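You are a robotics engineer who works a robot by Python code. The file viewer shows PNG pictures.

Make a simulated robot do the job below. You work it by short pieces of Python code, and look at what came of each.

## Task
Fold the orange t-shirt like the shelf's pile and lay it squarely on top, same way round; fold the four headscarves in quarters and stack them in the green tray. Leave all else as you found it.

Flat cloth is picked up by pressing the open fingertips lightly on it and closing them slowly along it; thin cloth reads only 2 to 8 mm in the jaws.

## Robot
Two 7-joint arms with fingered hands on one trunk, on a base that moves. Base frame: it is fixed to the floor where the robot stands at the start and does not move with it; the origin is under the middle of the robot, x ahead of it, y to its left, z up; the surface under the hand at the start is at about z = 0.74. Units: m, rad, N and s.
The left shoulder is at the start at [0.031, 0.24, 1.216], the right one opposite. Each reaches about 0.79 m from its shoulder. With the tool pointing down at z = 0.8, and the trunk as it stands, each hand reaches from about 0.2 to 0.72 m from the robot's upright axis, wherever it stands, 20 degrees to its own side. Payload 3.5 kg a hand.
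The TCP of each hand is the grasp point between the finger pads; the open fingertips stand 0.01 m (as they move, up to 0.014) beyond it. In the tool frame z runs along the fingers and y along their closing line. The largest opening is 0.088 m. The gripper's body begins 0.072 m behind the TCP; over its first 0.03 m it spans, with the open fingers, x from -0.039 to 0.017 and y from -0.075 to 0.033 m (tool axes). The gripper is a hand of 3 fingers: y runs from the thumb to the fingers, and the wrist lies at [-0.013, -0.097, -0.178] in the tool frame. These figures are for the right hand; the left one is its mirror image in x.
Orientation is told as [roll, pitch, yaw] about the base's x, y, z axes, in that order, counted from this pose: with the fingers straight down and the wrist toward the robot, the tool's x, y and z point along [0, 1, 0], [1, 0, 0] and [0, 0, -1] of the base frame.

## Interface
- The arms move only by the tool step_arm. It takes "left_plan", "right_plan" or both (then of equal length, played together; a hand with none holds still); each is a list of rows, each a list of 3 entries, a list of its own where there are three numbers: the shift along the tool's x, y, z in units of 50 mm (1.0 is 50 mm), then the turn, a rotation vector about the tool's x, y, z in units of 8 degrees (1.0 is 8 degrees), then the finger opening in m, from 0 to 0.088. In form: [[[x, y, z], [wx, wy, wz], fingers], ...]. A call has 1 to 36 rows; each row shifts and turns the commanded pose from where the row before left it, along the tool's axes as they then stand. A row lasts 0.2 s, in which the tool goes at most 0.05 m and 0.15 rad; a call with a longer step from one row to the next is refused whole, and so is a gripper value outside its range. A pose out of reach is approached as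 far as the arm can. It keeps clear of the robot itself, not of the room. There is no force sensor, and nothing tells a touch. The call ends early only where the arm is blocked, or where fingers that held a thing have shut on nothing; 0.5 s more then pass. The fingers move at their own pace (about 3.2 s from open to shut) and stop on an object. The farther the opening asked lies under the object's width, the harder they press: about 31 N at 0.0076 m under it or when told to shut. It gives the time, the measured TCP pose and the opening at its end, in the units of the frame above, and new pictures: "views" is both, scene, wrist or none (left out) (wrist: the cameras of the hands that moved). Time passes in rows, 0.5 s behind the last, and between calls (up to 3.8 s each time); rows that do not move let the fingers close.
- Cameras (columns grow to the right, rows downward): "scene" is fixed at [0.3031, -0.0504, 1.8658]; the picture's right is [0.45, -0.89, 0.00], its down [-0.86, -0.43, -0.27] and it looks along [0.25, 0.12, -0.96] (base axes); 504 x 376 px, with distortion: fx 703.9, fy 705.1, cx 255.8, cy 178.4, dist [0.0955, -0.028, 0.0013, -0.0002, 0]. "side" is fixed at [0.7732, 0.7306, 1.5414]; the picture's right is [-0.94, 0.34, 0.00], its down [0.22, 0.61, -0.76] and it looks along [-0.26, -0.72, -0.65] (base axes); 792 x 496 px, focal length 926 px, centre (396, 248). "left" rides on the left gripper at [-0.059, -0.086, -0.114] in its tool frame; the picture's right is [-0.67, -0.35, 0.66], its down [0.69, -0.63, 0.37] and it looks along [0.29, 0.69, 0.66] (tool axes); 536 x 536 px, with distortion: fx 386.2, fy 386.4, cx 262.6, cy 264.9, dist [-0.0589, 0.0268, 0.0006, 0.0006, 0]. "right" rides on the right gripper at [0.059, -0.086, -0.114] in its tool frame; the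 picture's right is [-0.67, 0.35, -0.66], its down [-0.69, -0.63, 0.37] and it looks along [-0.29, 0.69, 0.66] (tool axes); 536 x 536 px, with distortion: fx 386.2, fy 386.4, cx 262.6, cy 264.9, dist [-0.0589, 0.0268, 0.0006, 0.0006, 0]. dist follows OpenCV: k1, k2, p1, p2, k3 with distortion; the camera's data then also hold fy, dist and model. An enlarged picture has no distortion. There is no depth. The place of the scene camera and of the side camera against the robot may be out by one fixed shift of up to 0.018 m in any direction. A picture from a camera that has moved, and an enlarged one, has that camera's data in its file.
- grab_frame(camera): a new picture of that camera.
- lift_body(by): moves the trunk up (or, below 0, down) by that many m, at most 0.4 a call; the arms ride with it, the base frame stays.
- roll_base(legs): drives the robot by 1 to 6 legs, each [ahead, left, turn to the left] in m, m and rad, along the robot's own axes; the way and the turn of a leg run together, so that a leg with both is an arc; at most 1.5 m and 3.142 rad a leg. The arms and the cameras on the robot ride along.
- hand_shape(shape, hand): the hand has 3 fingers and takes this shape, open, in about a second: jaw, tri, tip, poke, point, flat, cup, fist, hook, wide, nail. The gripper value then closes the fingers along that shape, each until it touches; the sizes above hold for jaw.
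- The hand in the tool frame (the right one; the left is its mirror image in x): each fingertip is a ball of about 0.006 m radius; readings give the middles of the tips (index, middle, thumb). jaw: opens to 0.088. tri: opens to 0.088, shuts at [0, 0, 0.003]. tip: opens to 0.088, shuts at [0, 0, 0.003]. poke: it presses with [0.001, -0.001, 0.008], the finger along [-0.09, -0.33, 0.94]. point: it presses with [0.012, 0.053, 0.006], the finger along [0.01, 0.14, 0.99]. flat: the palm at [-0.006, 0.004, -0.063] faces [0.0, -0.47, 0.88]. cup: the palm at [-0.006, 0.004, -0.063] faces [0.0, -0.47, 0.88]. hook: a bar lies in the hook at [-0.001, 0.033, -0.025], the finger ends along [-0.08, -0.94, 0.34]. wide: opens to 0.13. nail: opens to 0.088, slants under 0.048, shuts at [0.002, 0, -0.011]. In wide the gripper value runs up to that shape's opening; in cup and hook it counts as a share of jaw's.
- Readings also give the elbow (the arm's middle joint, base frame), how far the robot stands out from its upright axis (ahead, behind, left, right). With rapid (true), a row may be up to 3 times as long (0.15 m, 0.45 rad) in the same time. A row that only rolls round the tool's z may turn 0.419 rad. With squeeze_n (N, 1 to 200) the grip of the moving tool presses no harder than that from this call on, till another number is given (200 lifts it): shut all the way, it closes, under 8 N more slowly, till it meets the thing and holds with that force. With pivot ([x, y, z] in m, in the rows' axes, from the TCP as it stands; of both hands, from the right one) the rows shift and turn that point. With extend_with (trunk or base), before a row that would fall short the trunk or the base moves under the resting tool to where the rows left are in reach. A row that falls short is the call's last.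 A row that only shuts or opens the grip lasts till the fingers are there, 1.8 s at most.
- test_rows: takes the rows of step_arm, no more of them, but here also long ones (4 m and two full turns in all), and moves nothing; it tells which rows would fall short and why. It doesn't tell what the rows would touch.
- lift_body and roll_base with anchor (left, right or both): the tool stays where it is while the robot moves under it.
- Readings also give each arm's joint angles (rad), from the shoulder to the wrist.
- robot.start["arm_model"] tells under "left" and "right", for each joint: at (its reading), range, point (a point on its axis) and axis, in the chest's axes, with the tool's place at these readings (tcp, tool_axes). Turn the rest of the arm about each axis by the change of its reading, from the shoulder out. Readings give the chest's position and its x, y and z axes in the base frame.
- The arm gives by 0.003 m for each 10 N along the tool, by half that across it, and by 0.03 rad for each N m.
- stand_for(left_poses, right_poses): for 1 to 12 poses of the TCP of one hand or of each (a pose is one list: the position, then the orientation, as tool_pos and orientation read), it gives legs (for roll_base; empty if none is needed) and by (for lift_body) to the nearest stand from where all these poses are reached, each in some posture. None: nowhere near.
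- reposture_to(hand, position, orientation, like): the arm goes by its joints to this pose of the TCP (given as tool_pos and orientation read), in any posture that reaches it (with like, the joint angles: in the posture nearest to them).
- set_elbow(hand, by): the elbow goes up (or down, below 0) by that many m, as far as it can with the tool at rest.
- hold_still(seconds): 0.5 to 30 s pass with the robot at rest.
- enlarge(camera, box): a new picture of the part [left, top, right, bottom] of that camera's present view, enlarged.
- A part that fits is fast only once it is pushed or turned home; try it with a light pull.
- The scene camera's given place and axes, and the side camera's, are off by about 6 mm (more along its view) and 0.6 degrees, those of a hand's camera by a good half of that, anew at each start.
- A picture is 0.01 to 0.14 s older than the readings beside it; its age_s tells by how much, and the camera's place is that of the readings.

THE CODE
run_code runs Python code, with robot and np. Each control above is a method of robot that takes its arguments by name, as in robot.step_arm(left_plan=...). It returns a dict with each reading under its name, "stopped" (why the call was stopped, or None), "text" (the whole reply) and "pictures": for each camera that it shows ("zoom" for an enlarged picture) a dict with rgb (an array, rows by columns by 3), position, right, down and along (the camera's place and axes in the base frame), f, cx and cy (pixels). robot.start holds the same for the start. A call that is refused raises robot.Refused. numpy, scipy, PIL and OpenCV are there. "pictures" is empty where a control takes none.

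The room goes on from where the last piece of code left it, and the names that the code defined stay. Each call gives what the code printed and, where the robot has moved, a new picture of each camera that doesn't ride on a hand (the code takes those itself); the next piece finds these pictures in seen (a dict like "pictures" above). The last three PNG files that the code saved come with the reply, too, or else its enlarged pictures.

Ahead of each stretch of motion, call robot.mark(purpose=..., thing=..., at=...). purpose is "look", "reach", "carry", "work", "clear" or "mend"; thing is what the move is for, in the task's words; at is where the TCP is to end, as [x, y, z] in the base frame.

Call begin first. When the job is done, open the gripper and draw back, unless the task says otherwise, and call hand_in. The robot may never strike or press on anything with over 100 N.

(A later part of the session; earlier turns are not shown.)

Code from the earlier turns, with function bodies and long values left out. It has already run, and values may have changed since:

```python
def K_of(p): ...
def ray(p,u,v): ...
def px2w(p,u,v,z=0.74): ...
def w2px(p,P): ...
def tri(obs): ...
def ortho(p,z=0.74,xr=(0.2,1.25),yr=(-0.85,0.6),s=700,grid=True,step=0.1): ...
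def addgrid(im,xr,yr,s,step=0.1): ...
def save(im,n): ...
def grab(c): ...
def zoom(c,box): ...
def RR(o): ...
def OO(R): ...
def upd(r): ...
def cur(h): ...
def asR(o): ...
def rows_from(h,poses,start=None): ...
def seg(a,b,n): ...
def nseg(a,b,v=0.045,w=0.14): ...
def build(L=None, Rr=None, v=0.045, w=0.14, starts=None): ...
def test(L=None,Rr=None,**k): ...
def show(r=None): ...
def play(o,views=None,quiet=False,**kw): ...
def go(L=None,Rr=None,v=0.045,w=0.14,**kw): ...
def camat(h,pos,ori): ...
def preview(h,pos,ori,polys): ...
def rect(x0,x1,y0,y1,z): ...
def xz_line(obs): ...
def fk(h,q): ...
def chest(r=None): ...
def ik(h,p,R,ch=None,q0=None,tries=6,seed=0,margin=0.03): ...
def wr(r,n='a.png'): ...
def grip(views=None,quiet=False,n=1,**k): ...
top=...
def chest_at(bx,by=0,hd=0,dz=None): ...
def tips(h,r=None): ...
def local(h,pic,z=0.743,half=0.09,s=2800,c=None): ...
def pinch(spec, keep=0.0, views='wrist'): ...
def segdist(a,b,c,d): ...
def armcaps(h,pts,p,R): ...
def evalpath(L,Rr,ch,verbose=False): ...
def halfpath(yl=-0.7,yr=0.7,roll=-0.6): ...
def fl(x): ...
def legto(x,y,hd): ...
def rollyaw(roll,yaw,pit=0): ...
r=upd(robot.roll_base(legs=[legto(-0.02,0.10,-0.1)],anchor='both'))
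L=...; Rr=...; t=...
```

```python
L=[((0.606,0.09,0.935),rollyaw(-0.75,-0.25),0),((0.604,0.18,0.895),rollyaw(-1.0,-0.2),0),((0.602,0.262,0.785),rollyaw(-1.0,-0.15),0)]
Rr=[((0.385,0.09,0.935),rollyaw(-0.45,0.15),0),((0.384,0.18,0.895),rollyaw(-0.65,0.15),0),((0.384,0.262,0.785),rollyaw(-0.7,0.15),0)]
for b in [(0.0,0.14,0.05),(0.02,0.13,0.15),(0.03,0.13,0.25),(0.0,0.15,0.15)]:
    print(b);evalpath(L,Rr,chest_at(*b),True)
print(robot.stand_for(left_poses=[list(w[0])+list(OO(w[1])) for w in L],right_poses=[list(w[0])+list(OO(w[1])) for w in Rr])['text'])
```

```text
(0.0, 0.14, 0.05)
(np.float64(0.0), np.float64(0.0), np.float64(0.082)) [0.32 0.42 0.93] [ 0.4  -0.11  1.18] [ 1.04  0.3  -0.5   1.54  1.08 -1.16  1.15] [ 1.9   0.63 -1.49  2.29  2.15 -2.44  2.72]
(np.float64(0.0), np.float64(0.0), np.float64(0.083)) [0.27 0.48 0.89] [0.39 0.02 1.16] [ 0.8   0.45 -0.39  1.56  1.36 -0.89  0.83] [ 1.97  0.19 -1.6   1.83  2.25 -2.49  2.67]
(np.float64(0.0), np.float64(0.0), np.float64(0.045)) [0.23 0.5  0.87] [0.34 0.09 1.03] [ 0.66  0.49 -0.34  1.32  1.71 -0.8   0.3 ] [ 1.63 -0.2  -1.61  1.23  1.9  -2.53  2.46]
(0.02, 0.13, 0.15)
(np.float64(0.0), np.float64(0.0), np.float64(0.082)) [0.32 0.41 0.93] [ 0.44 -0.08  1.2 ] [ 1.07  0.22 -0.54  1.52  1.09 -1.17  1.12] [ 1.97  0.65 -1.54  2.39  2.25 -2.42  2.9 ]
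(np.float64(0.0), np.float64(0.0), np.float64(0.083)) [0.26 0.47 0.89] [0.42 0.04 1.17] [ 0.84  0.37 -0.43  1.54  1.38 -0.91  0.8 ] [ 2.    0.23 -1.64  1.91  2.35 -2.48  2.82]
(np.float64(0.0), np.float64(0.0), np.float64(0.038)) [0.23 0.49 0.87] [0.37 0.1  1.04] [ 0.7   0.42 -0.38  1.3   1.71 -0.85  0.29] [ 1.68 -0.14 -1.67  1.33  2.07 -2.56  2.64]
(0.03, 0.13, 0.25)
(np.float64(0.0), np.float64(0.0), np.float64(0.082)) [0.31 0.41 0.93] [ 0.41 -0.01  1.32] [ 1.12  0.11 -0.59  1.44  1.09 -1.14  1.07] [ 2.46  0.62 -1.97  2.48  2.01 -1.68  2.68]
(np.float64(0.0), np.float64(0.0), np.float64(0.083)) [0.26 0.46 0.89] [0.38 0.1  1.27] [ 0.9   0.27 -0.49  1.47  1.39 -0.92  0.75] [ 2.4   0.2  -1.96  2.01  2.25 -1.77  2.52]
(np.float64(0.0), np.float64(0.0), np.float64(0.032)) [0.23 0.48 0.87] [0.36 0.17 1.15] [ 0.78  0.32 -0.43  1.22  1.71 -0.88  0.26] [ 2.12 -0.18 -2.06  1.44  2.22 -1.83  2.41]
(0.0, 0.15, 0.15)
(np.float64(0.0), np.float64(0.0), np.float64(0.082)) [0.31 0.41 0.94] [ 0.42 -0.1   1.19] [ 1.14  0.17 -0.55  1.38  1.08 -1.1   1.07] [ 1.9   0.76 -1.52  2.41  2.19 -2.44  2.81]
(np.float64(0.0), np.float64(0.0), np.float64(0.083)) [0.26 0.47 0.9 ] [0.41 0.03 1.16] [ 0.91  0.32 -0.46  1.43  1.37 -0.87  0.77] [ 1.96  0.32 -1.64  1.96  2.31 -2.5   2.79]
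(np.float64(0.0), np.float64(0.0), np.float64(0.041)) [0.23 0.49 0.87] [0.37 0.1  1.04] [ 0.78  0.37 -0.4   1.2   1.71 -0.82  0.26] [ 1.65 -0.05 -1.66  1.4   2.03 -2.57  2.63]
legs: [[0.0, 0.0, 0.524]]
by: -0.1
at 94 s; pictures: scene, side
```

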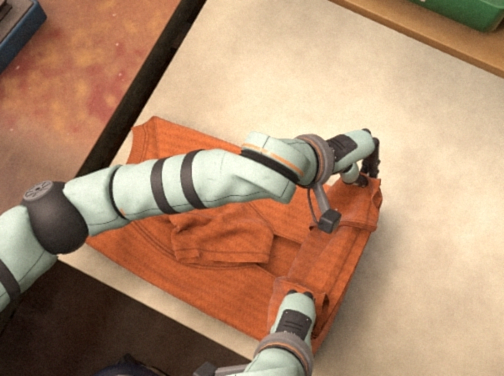

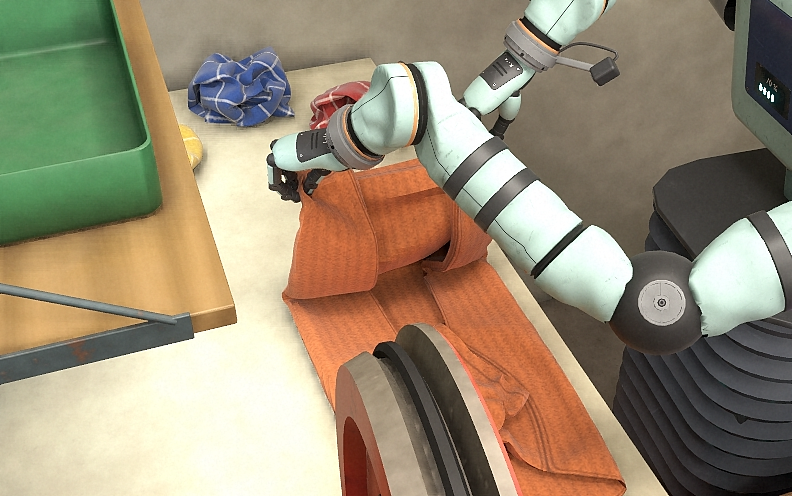

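```python
show()
robot.mark(purpose='work',thing="the orange t-shirt: fold it in half, hem to collar",at=[0.602,0.262,0.785])
L=[((0.606,0.04,0.955),rollyaw(-0.65,-0.25),0),((0.606,0.13,0.93),rollyaw(-0.85,-0.22),0)]
Rr=[((0.385,0.04,0.955),rollyaw(-0.35,0.15),0),((0.385,0.13,0.93),rollyaw(-0.52,0.15),0)]
t=test(L,Rr)
if 'every row is in reach' in t['text']:
    r=go(L,Rr,v=0.03)
    if not r['stopped']:
        r=upd(robot.roll_base(legs=[legto(0.005,0.135,0.17)],anchor='both'));show(r);print(r['stands out'])
        save(np.hstack([grab('left')['rgb'],grab('right')['rgb']]),'a.png');top()
```

```text
t 90.2 stopped None base [-0.0222, 0.0951, -0.102] chest [0.0126, 0.0894, 1.1047] travel [-0.184, 0.27]
  left [0.6067, -0.0668, 0.9435] [-0.386, -0.119, -0.272] w 0.0 elb [0.365, 0.264, 0.989] q [1.311, 0.199, -0.583, 1.288, 0.962, -1.445, 1.3]
  right [0.3872, -0.0669, 0.9458] [-0.148, 0.012, 0.112] w 0.0 elb [0.274, -0.348, 1.105] q [1.461, 1.019, -1.065, 2.438, 1.695, -2.126, 2.121]
every row is in reach
left fingertips at the last pose, as now bent (base frame): [[0.608, 0.124, 0.932], [0.608, 0.134, 0.921], [0.596, 0.129, 0.928]]
right fingertips at the last pose, as now bent (base frame): [[0.388, 0.134, 0.924], [0.39, 0.123, 0.931], [0.375, 0.128, 0.928]]
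t 96.3 stopped None base [-0.0222, 0.095, -0.102] chest [0.0127, 0.0909, 1.1047] travel [-0.184, 0.27]
  left [0.6058, 0.1309, 0.9296] [-0.843, -0.162, -0.143] w 0.0 elb [0.29, 0.428, 0.904] q [0.787, 0.569, -0.23, 1.695, 1.299, -1.134, 1.03]
  right [0.3852, 0.1307, 0.9297] [-0.517, 0.079, 0.127] w 0.0 elb [0.339, -0.08, 1.163] q [1.977, 0.183, -1.461, 1.756, 2.065, -2.381, 2.414]
t 99.6 stopped None base [0.007, 0.1348, 0.161] chest [0.0396, 0.139, 1.1049] travel [-0.184, 0.27]
  left [0.6062, 0.1276, 0.9298] [-0.84, -0.164, -0.152] w 0.0 elb [0.288, 0.43, 0.92] q [1.033, 0.239, -0.475, 1.463, 1.196, -1.077, 0.986]
  right [0.3851, 0.1292, 0.9299] [-0.513, 0.073, 0.124] w 0.0 elb [0.418, -0.033, 1.218] q [2.072, 0.545, -1.637, 2.217, 2.217, -2.283, 2.749]
[0.64, 0.25, 0.32, 0.31]
at 100 s; pictures: scene, side, a.png, c.png
```

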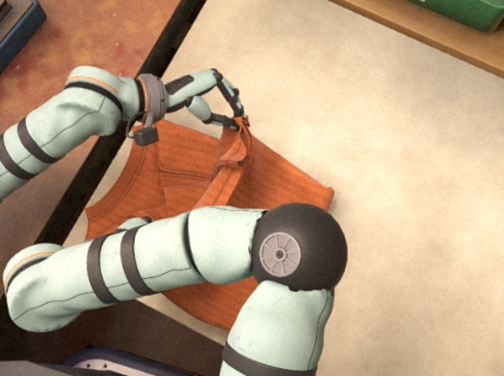

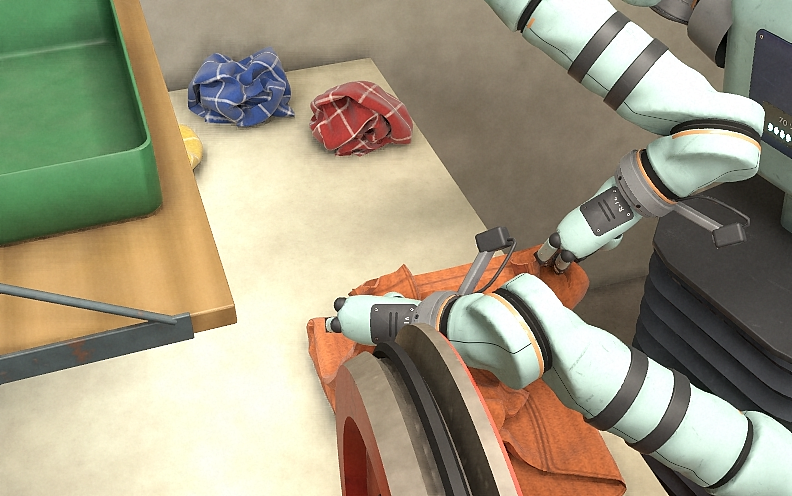

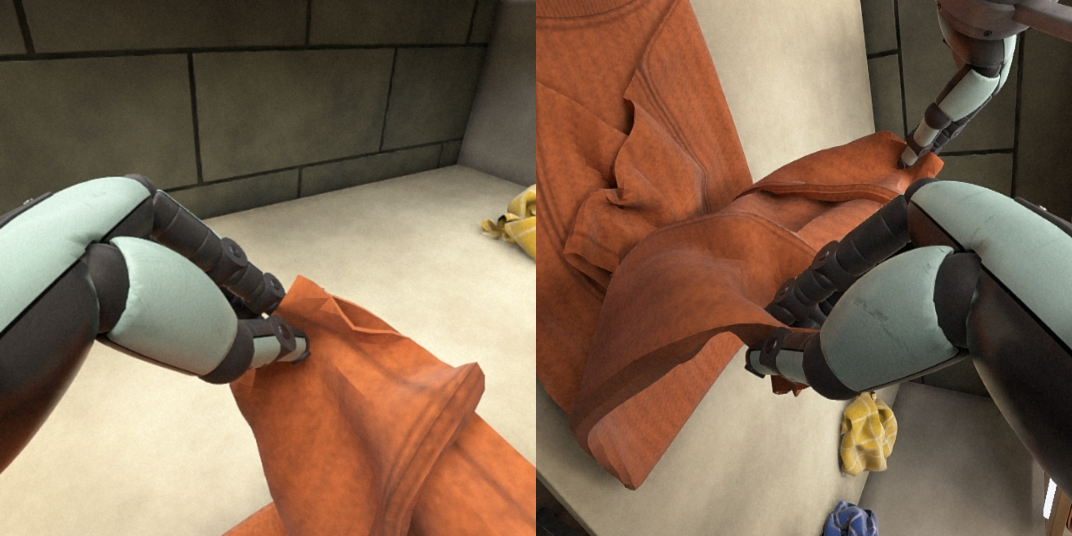

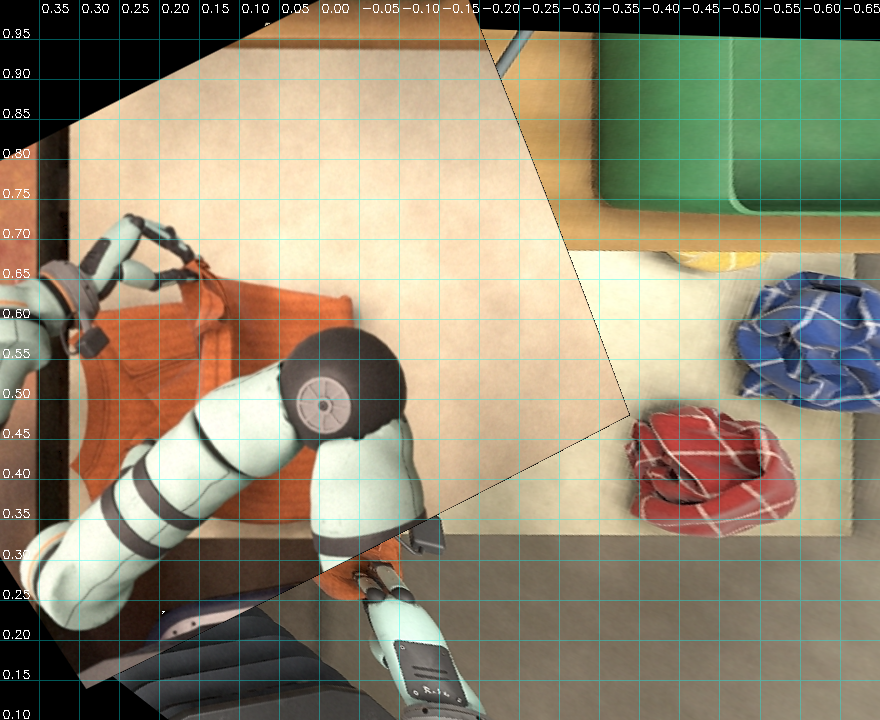

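```python
L=[((0.605,0.19,0.875),rollyaw(-1.05,-0.2),0),((0.603,0.236,0.795),rollyaw(-1.15,-0.15),0)]
Rr=[((0.385,0.19,0.875),rollyaw(-0.68,0.15),0),((0.385,0.236,0.795),rollyaw(-0.8,0.15),0)]
t=test(L,Rr)
if 'every row is in reach' in t['text']:
    r=go(L,Rr,v=0.025,views='wrist');wr(r);top()
```

```text
every row is in reach
left fingertips at the last pose, as now bent (base frame): [[0.605, 0.23, 0.799], [0.604, 0.236, 0.786], [0.593, 0.234, 0.794]]
right fingertips at the last pose, as now bent (base frame): [[0.388, 0.238, 0.789], [0.389, 0.229, 0.798], [0.375, 0.233, 0.794]]
t 101.8 stopped None base [0.007, 0.1347, 0.161] chest [0.0399, 0.1405, 1.1039] travel [-0.184, 0.27]
  left [0.6028, 0.2363, 0.7947] [-1.15, -0.136, -0.058] w 0.0 elb [0.221, 0.449, 0.86] q [0.742, 0.246, -0.262, 1.159, 1.784, -0.901, 0.185]
  right [0.3847, 0.2365, 0.7949] [-0.796, 0.106, 0.101] w 0.0 elb [0.37, 0.107, 1.081] q [1.812, -0.073, -1.792, 1.41, 2.18, -2.44, 2.578]
at 104 s; pictures: scene, side, a.png, c.png
```

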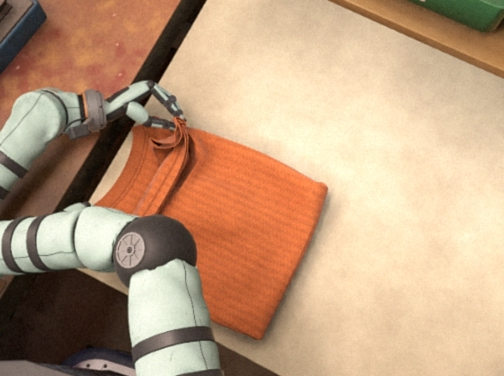

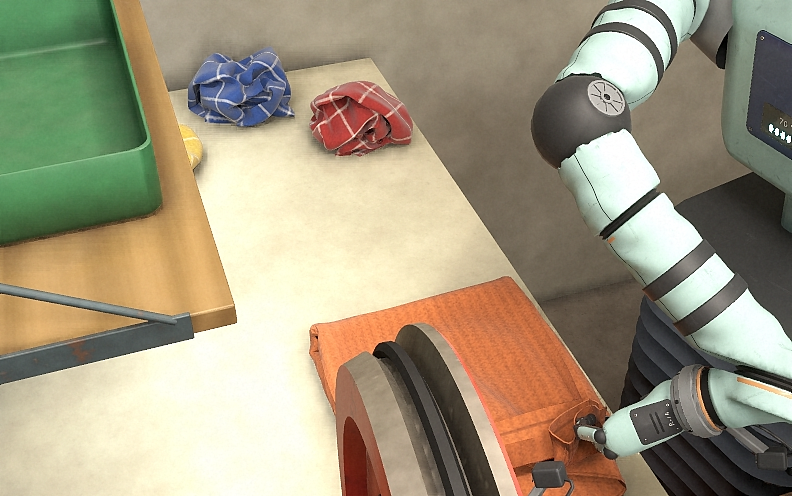

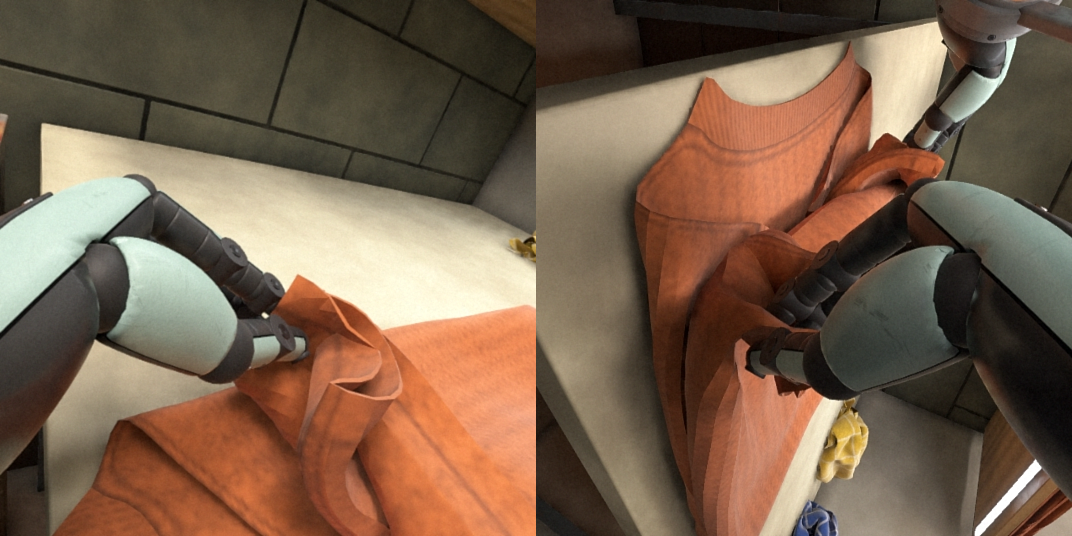

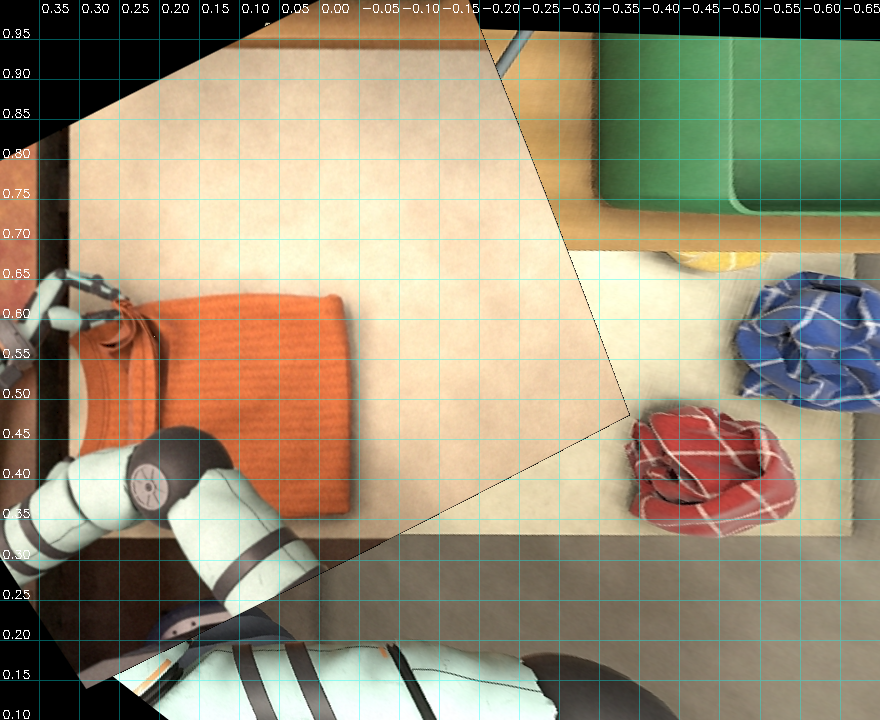

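```python
robot.mark(purpose='clear',thing="the orange t-shirt's hem",at=[0.60,0.28,0.82])
a={'left':((0.603,0.238,0.781),rollyaw(-1.15,-0.15),0.0),'right':((0.385,0.238,0.781),rollyaw(-0.8,0.15),0.0)}
b={'left':((0.603,0.244,0.781),rollyaw(-1.15,-0.15),0.035),'right':((0.385,0.244,0.781),rollyaw(-0.8,0.15),0.035)}
c={'left':((0.603,0.278,0.80),rollyaw(-0.95,-0.15),0.04),'right':((0.385,0.272,0.805),rollyaw(-0.65,0.15),0.04)}
o={h:seg(cur(h),a[h],1)+seg(a[h],b[h],6)+seg(b[h],c[h],3) for h in a}
t=robot.test_rows(**{h+'_plan':rows_from(h,o[h]) for h in o});print(t['text'])
if 'every row is in reach' in t['text']:
    r=play(o,views='wrist');wr(r)
    save(zoom('scene',(70,70,290,235))['rgb'],'b.png')
```

```text
every row is in reach
left fingertips at the last pose, as now bent (base frame): [[0.605, 0.271, 0.803], [0.604, 0.28, 0.791], [0.593, 0.276, 0.798]]
right fingertips at the last pose, as now bent (base frame): [[0.388, 0.274, 0.799], [0.389, 0.263, 0.807], [0.375, 0.269, 0.803]]
t 107.7 stopped None base [0.007, 0.1347, 0.161] chest [0.039, 0.1405, 1.1053] travel [-0.184, 0.27]
  left [0.6027, 0.278, 0.8008] [-0.944, -0.122, -0.089] w 0.0391 elb [0.223, 0.487, 0.877] q [0.768, 0.386, -0.326, 1.26, 1.642, -0.946, 0.353]
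  right [0.3855, 0.2723, 0.8044] [-0.646, 0.091, 0.126] w 0.0377 elb [0.371, 0.102, 1.069] q [1.745, -0.066, -1.655, 1.391, 2.042, -2.457, 2.581]
at 108 s; pictures: scene, side, a.png, b.png
```

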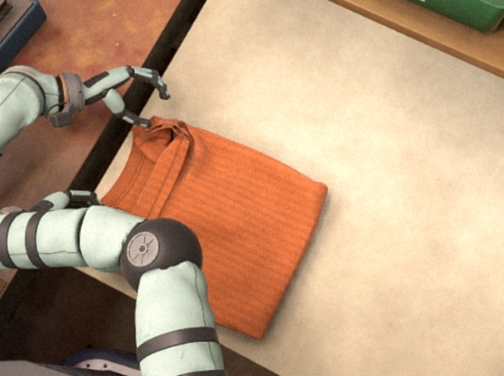

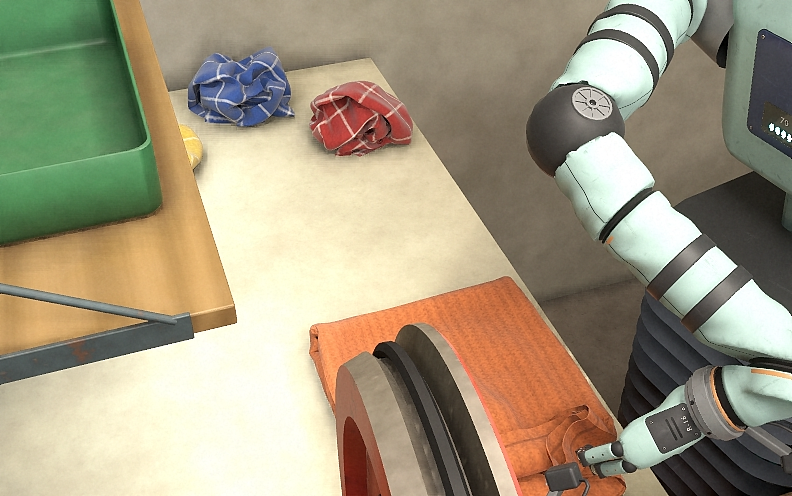

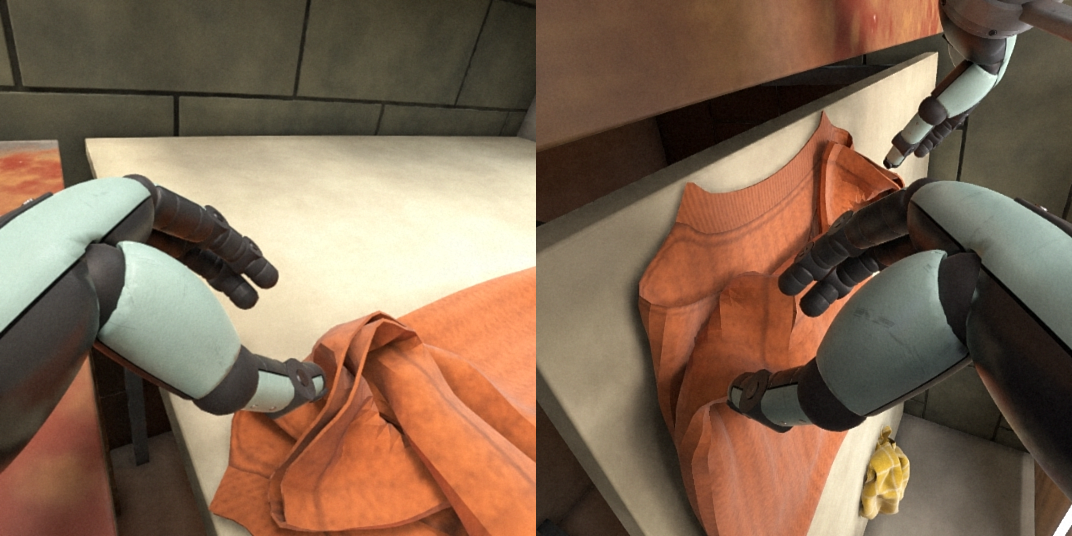

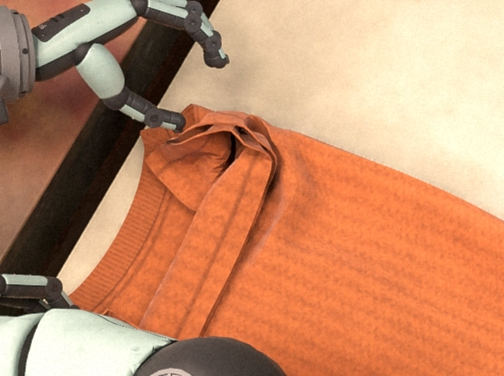

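```python
robot.mark(purpose='mend',thing="the orange t-shirt: smooth the turned-back hem",at=[0.497,0.17,0.77])
L=[((0.59,0.26,0.835),rollyaw(-0.6,-0.1),0.06),((0.54,0.22,0.835),rollyaw(-0.3,0),0.088),((0.50,0.175,0.80),rollyaw(-0.1,0),0.088)]
Rr=[((0.40,0.16,0.85),rollyaw(-0.3,0.15),0.04),((0.47,0.03,0.83),rollyaw(0.0,0.15),0.04),((0.53,-0.005,0.79),rollyaw(0.15,0.1),0.04)]
evalpath(L,Rr,chest(),True)
t=test(L,Rr)
if 'every row is in reach' in t['text']:
    r=go(L,Rr,v=0.04,views='wrist');wr(r);B1=r['pictures']
    ZS=zoom('scene',(70,100,270,250));save(ZS['rgb'],'b.png')
    ZD=zoom('side',(460,350,660,475));save(ZD['rgb'],'c.png')
```

```text
(np.float64(0.0), np.float64(0.0), np.float64(0.093)) [0.25 0.51 0.91] [ 0.44 -0.06  1.1 ] [ 0.89  0.51 -0.54  1.55  1.21 -1.13  0.97] [ 1.69  0.52 -1.57  2.16  1.8  -2.31  2.77]
(np.float64(0.0), np.float64(0.0), np.float64(0.094)) [0.26 0.49 0.91] [ 0.36 -0.28  1.07] [ 0.95  0.45 -0.71  1.78  1.   -1.6   1.49] [ 1.2   1.2  -1.31  2.37  1.07 -1.64  2.1 ]
(np.float64(0.0), np.float64(0.0), np.float64(0.053)) [0.27 0.45 0.9 ] [ 0.34 -0.3   1.06] [ 0.96  0.3  -0.89  1.79  0.87 -1.86  1.68] [ 1.06  1.29 -1.26  2.13  0.84 -1.14  1.88]
every row is in reach
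left fingertips at the last pose, as now bent (base frame): [[0.526, 0.17, 0.797], [0.526, 0.183, 0.796], [0.474, 0.175, 0.796]]
right fingertips at the last pose, as now bent (base frame): [[0.554, 0.002, 0.786], [0.556, -0.012, 0.784], [0.504, -0.008, 0.786]]
t 111.5 stopped None base [0.007, 0.1347, 0.161] chest [0.0393, 0.138, 1.1047] travel [-0.184, 0.27]
  left [0.5005, 0.1742, 0.7991] [-0.098, -0.004, 0.002] w 0.0833 elb [0.257, 0.437, 0.887] q [0.909, 0.265, -0.833, 1.798, 0.838, -1.885, 1.627]
  right [0.5292, -0.0058, 0.7891] [0.15, -0.012, 0.094] w 0.0379 elb [0.338, -0.304, 1.07] q [1.115, 1.299, -1.332, 2.145, 0.838, -1.138, 1.922]
at 111 s; pictures: scene, side, a.png, b.png, c.png
```

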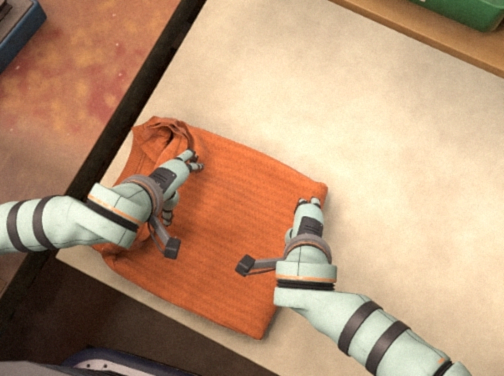

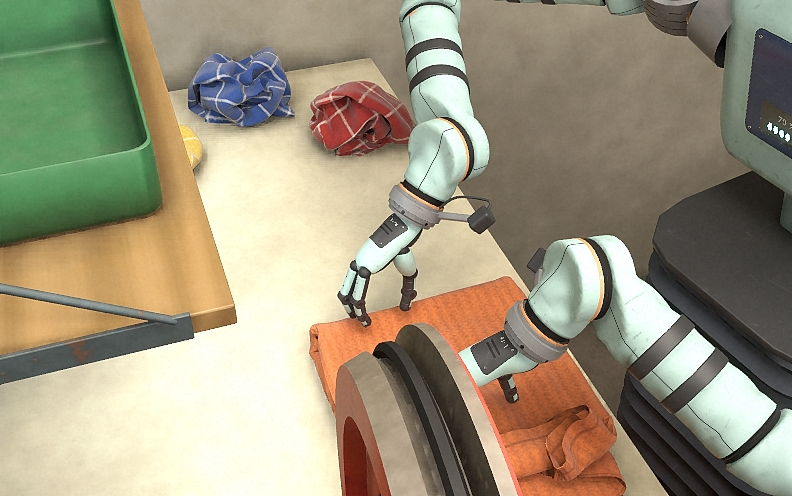

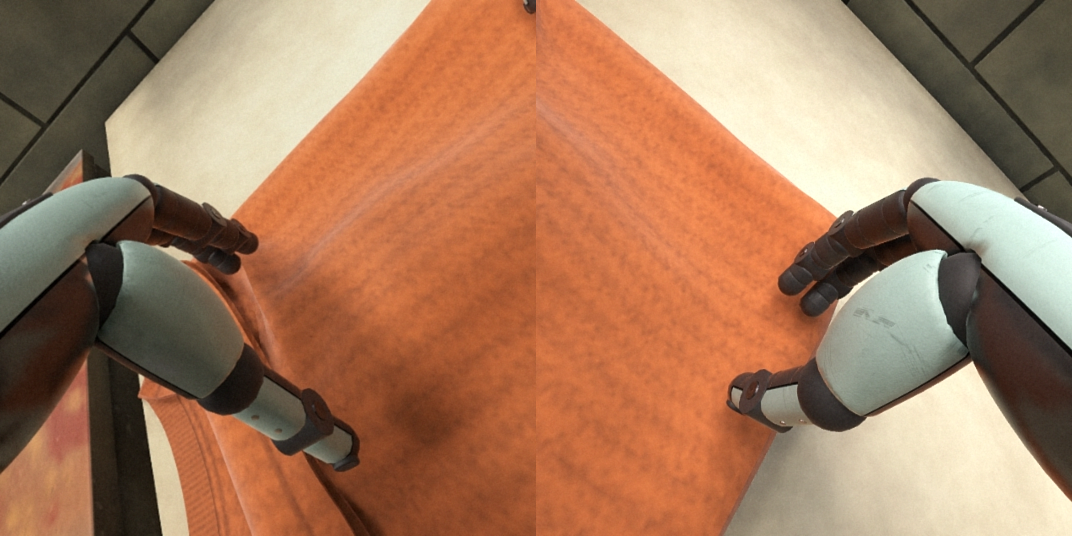

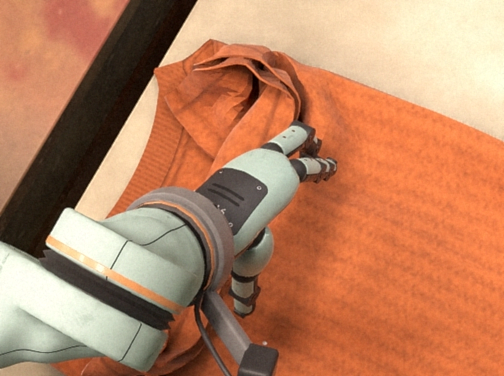

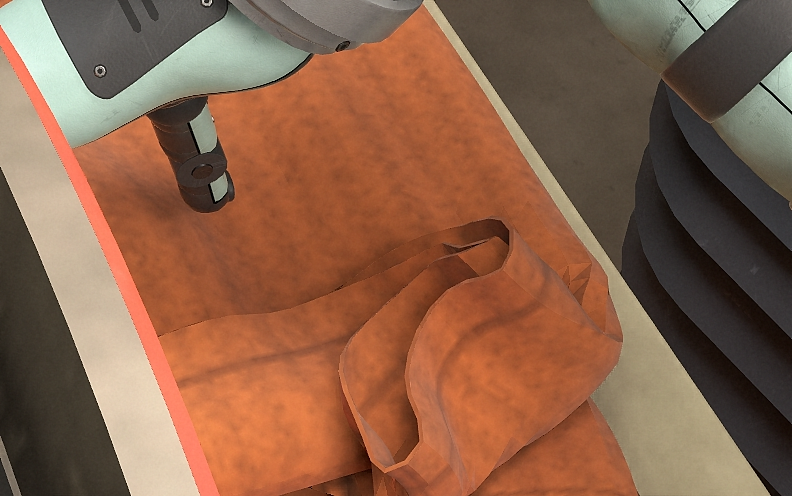

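```python
def fix(p,cam):
    p=dict(p);p['position']=np.array(p['position'])+(np.array([-0.001,-0.008,0]) if cam=='scene' else np.array([0.008,-0.007,0]));return p
zs=fix(ZS,'scene');zd=fix(ZD,'side')
for z in (0.76,0.77,0.78,0.79):
    print(z,'side',px2w(zd,230,315,z)[:2],px2w(zd,340,288,z)[:2],px2w(zd,500,220,z)[:2],'left',px2w(B1['left'],365,534,z)[:2],px2w(B1['left'],330,478,z)[:2],px2w(B1['left'],268,362,z)[:2],'scene',px2w(zs,298,115,z)[:2])
print('thumb check',w2px(zd,tips('left')[2]),w2px(zs,tips('left')))
```

```text
0.76 side [0.448  0.1807] [0.4162 0.1824] [0.3641 0.1761] left [0.435  0.1923] [0.4571 0.1955] [0.5184 0.1996] scene [0.5842 0.2082]
0.77 side [0.4523 0.1876] [0.4208 0.1894] [0.3694 0.1831] left [0.4337 0.1881] [0.4543 0.1911] [0.5118 0.195 ] scene [0.5817 0.2058]
0.78 side [0.4565 0.1946] [0.4255 0.1963] [0.3748 0.1901] left [0.4323 0.1839] [0.4516 0.1867] [0.5051 0.1903] scene [0.5791 0.2033]
0.79 side [0.4608 0.2015] [0.4302 0.2032] [0.3801 0.1971] left [0.431  0.1798] [0.4488 0.1823] [0.4985 0.1857] scene [0.5765 0.2009]
thumb check [[227.4208 203.2325]] [[321.5678 167.8778]
 [302.4998 160.0273]
 [237.232  304.2383]]
at 111 s; pictures: none, as the robot has not moved
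```

```python
Rh=((0.53,-0.008,0.7555),rollyaw(0.2,0.1),0.04)
L=[((0.497,0.166,0.771),rollyaw(0,0),0.088),((0.497,0.225,0.770),rollyaw(0.2,0),0.088),((0.497,0.285,0.766),rollyaw(0.25,0),0.088),((0.51,0.295,0.805),rollyaw(0.15,0),0.088)]
Rr=[Rh]*4
t=test(L,Rr)
if 'every row is in reach' in t['text']:
    r=go(L,Rr,v=0.014,views='wrist');wr(r);B2=r['pictures']
    ZS=zoom('scene',(70,100,270,250));save(ZS['rgb'],'b.png')
    ZD=zoom('side',(460,370,660,495));save(ZD['rgb'],'c.png')
```

```text
every row is in reach
left fingertips at the last pose, as now bent (base frame): [[0.56, 0.291, 0.803], [0.56, 0.305, 0.804], [0.46, 0.296, 0.805]]
right fingertips at the last pose, as now bent (base frame): [[0.555, 0.0, 0.753], [0.557, -0.013, 0.75], [0.505, -0.01, 0.752]]
t 115.4 stopped None base [0.007, 0.1347, 0.161] chest [0.0378, 0.1382, 1.1055] travel [-0.184, 0.27]
  left [0.5096, 0.2955, 0.8059] [0.15, 0.003, -0.004] w 0.0833 elb [0.247, 0.504, 0.907] q [0.895, 0.496, -0.777, 1.887, 0.944, -1.998, 1.494]
  right [0.5302, -0.0079, 0.7583] [0.202, -0.028, 0.101] w 0.0384 elb [0.333, -0.306, 1.053] q [1.038, 1.272, -1.351, 2.075, 0.677, -0.997, 1.937]
at 115 s; pictures: scene, side, a.png, b.png, c.png
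```

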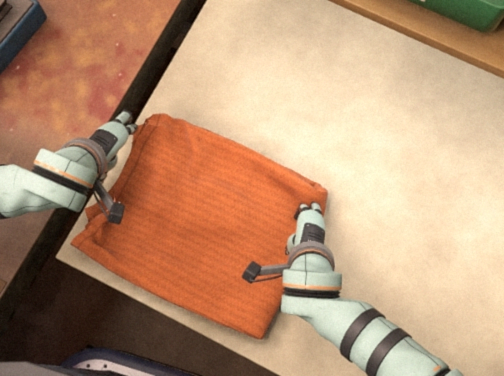

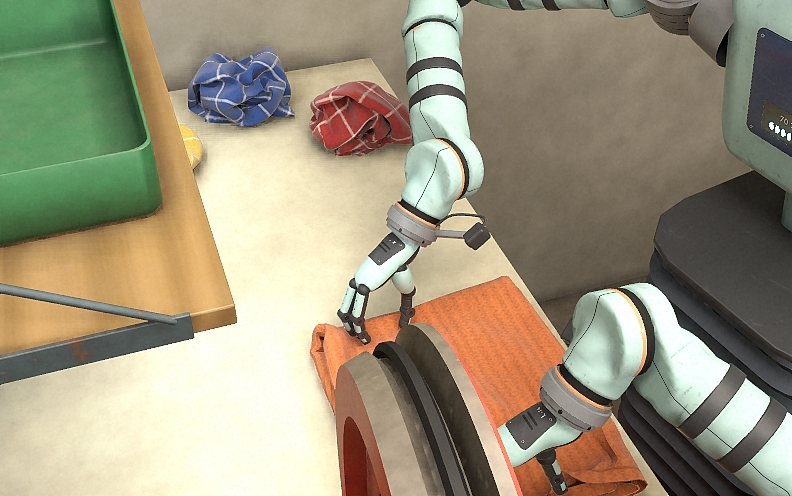

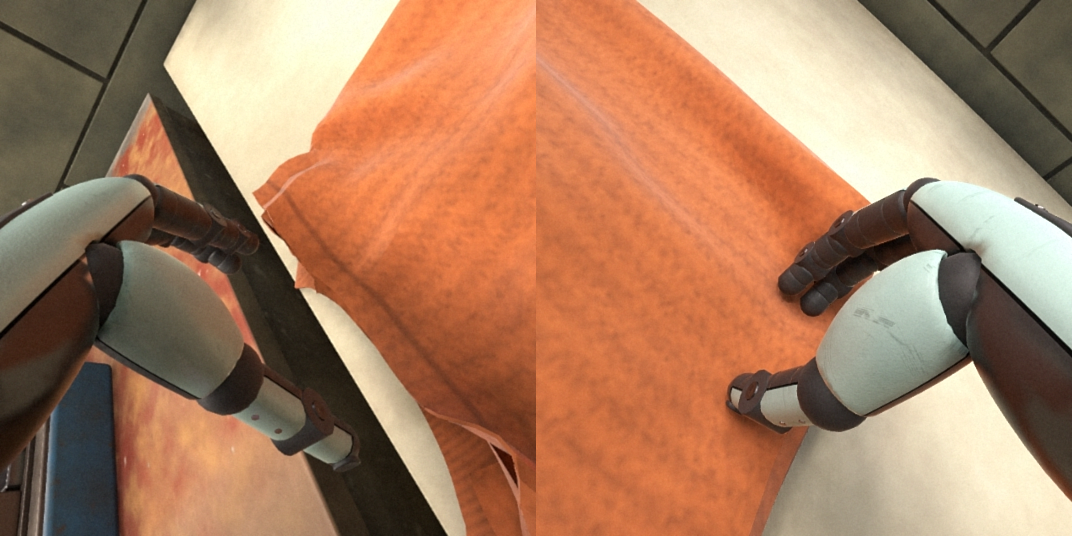

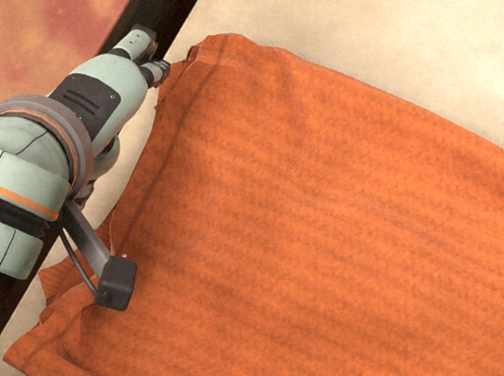

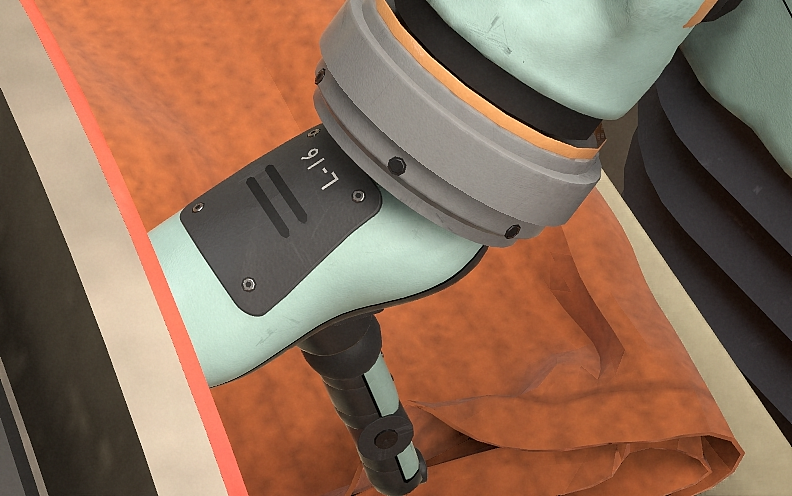

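```python
top('a.png',z=0.755,xr=(0.28,0.72),yr=(-0.12,0.38),s=1800)
for dz,bx in [(0.0,0.17),(0.1,0.19),(0.15,0.2)]:
    ch=chest_at(bx,-0.33,0,dz=dz);print('dz',dz,'bx',bx,ch[0])
    for pit in (-0.8,-1.07,-1.3):
        out=[]
        for h,y in (('left',-0.29),('right',-0.55)):
            for x in np.arange(1.03,0.85,-0.01):
                e,q,pts=ik(h,(x,y,1.42),(0,pit,0),ch,[1.6,0.1,-0.5,0.4,0.5,-0.6,0.3],tries=2)
                if e<0.002: break
            out.append((h,round(x,2),q.round(2)))
        print('  ',pit,out)
```

```text
dz 0.0 bx 0.17 [ 0.163 -0.33   1.218]
   -0.8 [('left', np.float64(0.93), array([ 2.04,  0.18, -0.36,  0.19,  0.35, -0.83,  0.79])), ('right', np.float64(0.96), array([ 1.94,  0.46, -0.26,  0.19,  0.66, -0.71,  0.27]))]
   -1.07 [('left', np.float64(0.95), array([ 1.82,  0.2 , -0.39,  0.48, -0.06, -0.7 ,  1.07])), ('right', np.float64(0.98), array([ 1.73,  0.49, -0.34,  0.48,  0.39, -0.46,  0.51]))]
   -1.3 [('left', np.float64(0.96), array([ 1.75,  0.15, -0.3 ,  0.45, -0.76, -0.5 ,  1.51])), ('right', np.float64(0.99), array([ 1.66,  0.39, -0.01,  0.42, -0.44, -0.11,  0.81]))]
dz 0.1 bx 0.19 [ 0.1495 -0.33    1.321 ]
   -0.8 [('left', np.float64(0.95), array([ 1.75,  0.1 , -0.46,  0.19,  0.21, -0.65,  0.93])), ('right', np.float64(0.97), array([ 1.51,  0.44, -0.34,  0.51,  0.56, -0.68,  0.47]))]
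   -1.07 [('left', np.float64(0.96), array([ 1.54,  0.11, -0.42,  0.46, -0.39, -0.58,  1.33])), ('right', np.float64(0.99), array([ 1.46,  0.39, -0.32,  0.44,  0.03, -0.25,  0.74]))]
   -1.3 [('left', np.float64(0.96), array([ 1.47,  0.06, -0.28,  0.44, -1.23, -0.51,  1.92])), ('right', np.float64(0.99), array([ 1.42,  0.18,  0.63,  0.41, -0.89,  0.16,  0.48]))]
dz 0.15 bx 0.2 [ 0.1428 -0.33    1.3725]
   -0.8 [('left', np.float64(0.95), array([ 1.58,  0.07, -0.48,  0.28,  0.09, -0.63,  1.03])), ('right', np.float64(0.98), array([ 1.52,  0.34, -0.41,  0.19,  0.61, -0.39,  0.31]))]
   -1.07 [('left', np.float64(0.96), array([ 1.44,  0.05, -0.41,  0.37, -0.68, -0.5 ,  1.57])), ('right', np.float64(0.99), array([ 1.36,  0.29, -0.06,  0.32, -0.48, -0.09,  0.88]))]
   -1.3 [('left', np.float64(0.95), array([ 1.3 ,  0.02, -0.29,  0.49, -1.37, -0.54,  2.06])), ('right', np.float64(0.98), array([ 1.27,  0.1 ,  0.73,  0.48, -1.  ,  0.24,  0.44]))]
at 115 s; pictures: a.png
```

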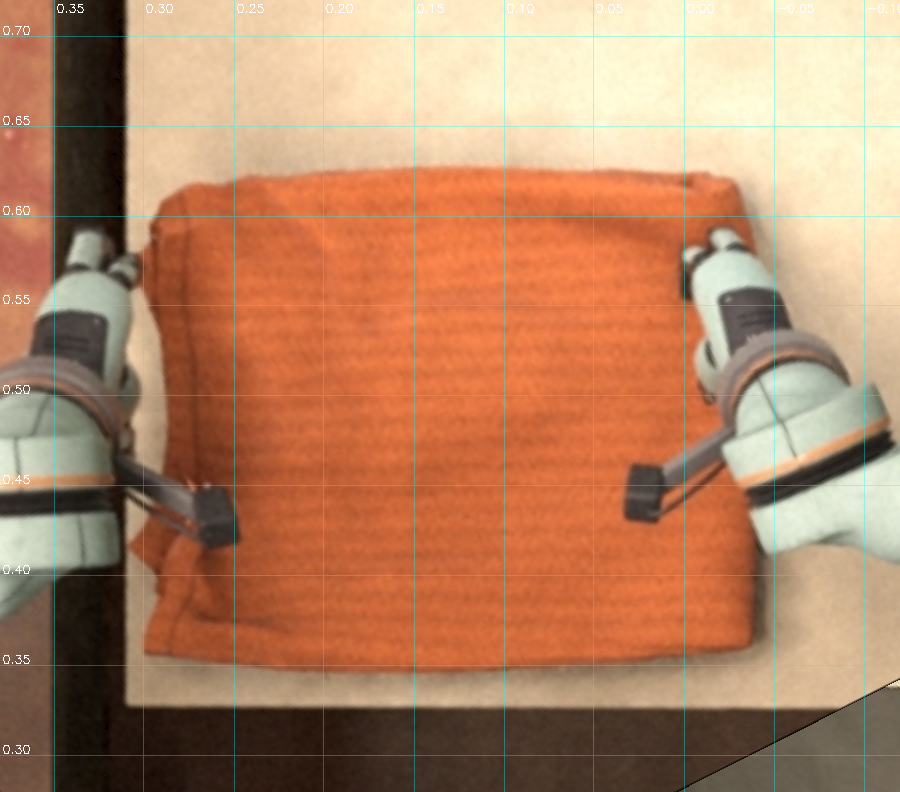

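```python
robot.mark(purpose='reach',thing="the folded orange t-shirt's far edge",at=[0.598,0.258,0.752])
L=[((0.55,0.275,0.80),(0,0.05,0),0.05),((0.597,0.258,0.785),(0,0.11,0),0.05)]
Rr=[((0.545,-0.007,0.785),(0.1,0.05,0.05),0.05),((0.601,-0.003,0.785),(0,0.11,0),0.05)]
t=test(L,Rr)
if 'every row is in reach' in t['text']:
    r=go(L,Rr,v=0.02,views='wrist');wr(r,'b.png')
    save(np.hstack([local(h,r['pictures'][h],0.752) for h in ('left','right')]),'a.png');print(r['left_gripper_width'])
```

```text
every row is in reach
left fingertips at the last pose, as now bent (base frame): [[0.647, 0.253, 0.777], [0.647, 0.267, 0.776], [0.547, 0.258, 0.789]]
right fingertips at the last pose, as now bent (base frame): [[0.626, 0.002, 0.775], [0.627, -0.012, 0.775], [0.574, -0.003, 0.782]]
t 117.2 stopped None base [0.007, 0.1347, 0.161] chest [0.0396, 0.1382, 1.1053] travel [-0.184, 0.27]
  left [0.5972, 0.2574, 0.7846] [0.0, 0.115, 0.0] w 0.0486 elb [0.296, 0.449, 0.937] q [1.091, 0.332, -0.742, 1.351, 0.974, -1.651, 1.248]
  right [0.6014, -0.0027, 0.7821] [0.0, 0.119, 0.004] w 0.0508 elb [0.385, -0.249, 1.071] q [1.304, 1.098, -1.389, 1.768, 1.197, -1.26, 1.719]
0.0486
at 117 s; pictures: scene, side, b.png, a.png
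```

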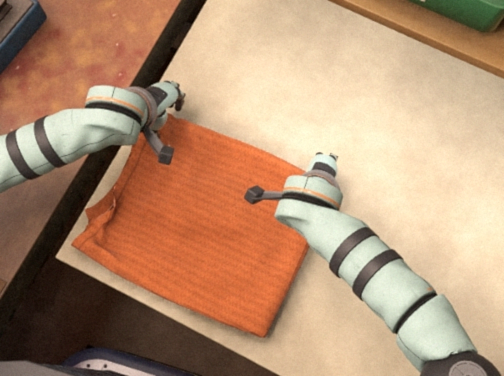

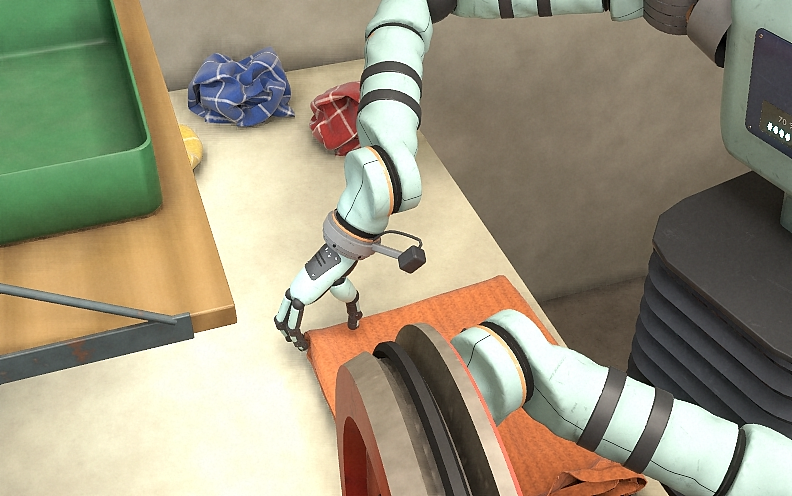

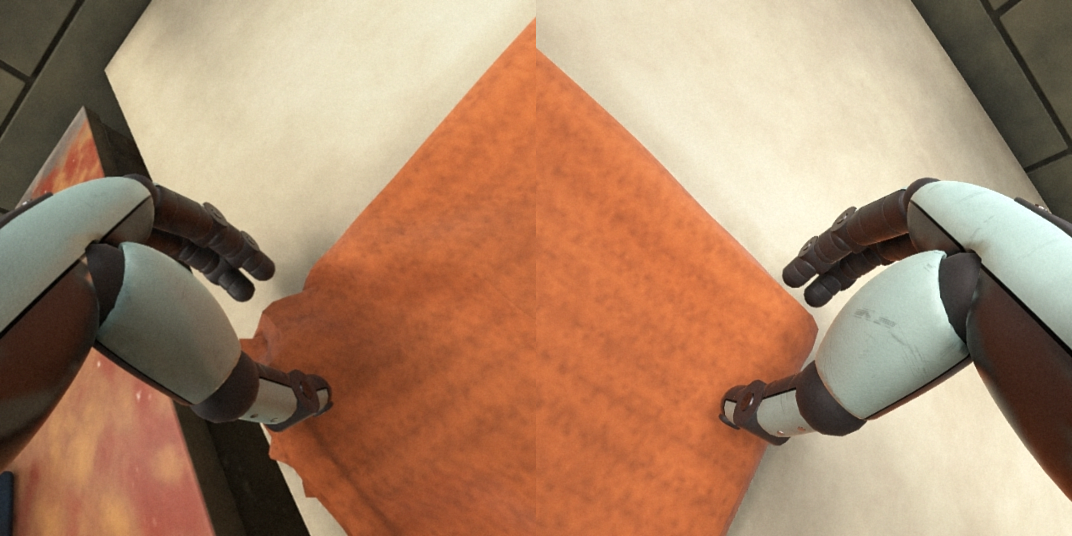

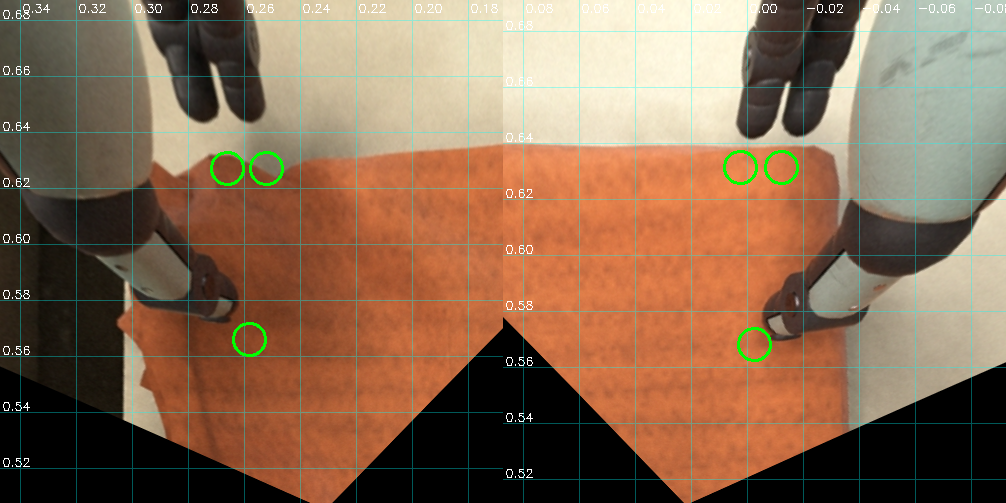

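```python
r=pinch({'left':((0.599,0.255,0.751),(0,0.11,0),0.05),'right':((0.608,0.002,0.751),(0,0.11,0),0.05)},keep=1);wr(r,'b.png')
print(r['left_fingertips'],r['right_fingertips'])
robot.mark(purpose='work',thing="the folded orange t-shirt: turn it print up",at=[0.385,0.0,0.79])
L=[((0.575,0.256,0.82),(0,-0.1,0),0)]
Rr=[((0.583,0.0,0.82),(0,-0.1,0),0)]
r=go(L,Rr,v=0.02,views='wrist');wr(r);print(r['left_fingertips'],r['right_fingertips'])
save(zoom('side',(260,250,520,413))['rgb'],'c.png')
```

```text
t 121.1 stopped None base [0.007, 0.1348, 0.161] chest [0.0377, 0.1385, 1.1049] travel [-0.184, 0.27]
  left [0.5741, 0.2548, 0.7541] [0.002, 0.108, 0.0] w 0.0 elb [0.278, 0.454, 0.915] q [1.007, 0.335, -0.775, 1.412, 0.901, -1.618, 1.276]
  right [0.5838, 0.0032, 0.7544] [-0.002, 0.107, -0.003] w 0.0 elb [0.384, -0.246, 1.054] q [1.258, 1.066, -1.421, 1.792, 1.094, -1.258, 1.815]
[[-0.0051, 0.0025, 0.0043], [0.0102, 0.0045, 0.0046], [-0.0004, -0.0136, 0.0025]] [[0.0051, 0.0032, 0.004], [-0.0106, 0.0034, 0.0037], [-0.0006, -0.0133, 0.0025]]
t 123.1 stopped None base [0.007, 0.1347, 0.161] chest [0.0395, 0.1383, 1.1053] travel [-0.184, 0.27]
  left [0.575, 0.2569, 0.8166] [-0.002, -0.101, 0.0] w 0.0 elb [0.27, 0.4779, 0.918] q [0.983, 0.414, -0.759, 1.676, 0.794, -1.674, 1.384]
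  right [0.5824, -0.0007, 0.8164] [0.002, -0.099, -0.005] w 0.0 elb [0.371, -0.27, 1.0759] q [1.267, 1.178, -1.365, 2.028, 0.948, -1.412, 2.007]
[[-0.0054, 0.0027, 0.0032], [0.0088, 0.003, 0.0039], [-0.0004, -0.0136, 0.0025]] [[0.0051, 0.0021, 0.0031], [-0.009, 0.0047, 0.0048], [-0.0015, -0.0123, 0.0022]]
at 125 s; pictures: scene, side, b.png, a.png, c.png
```

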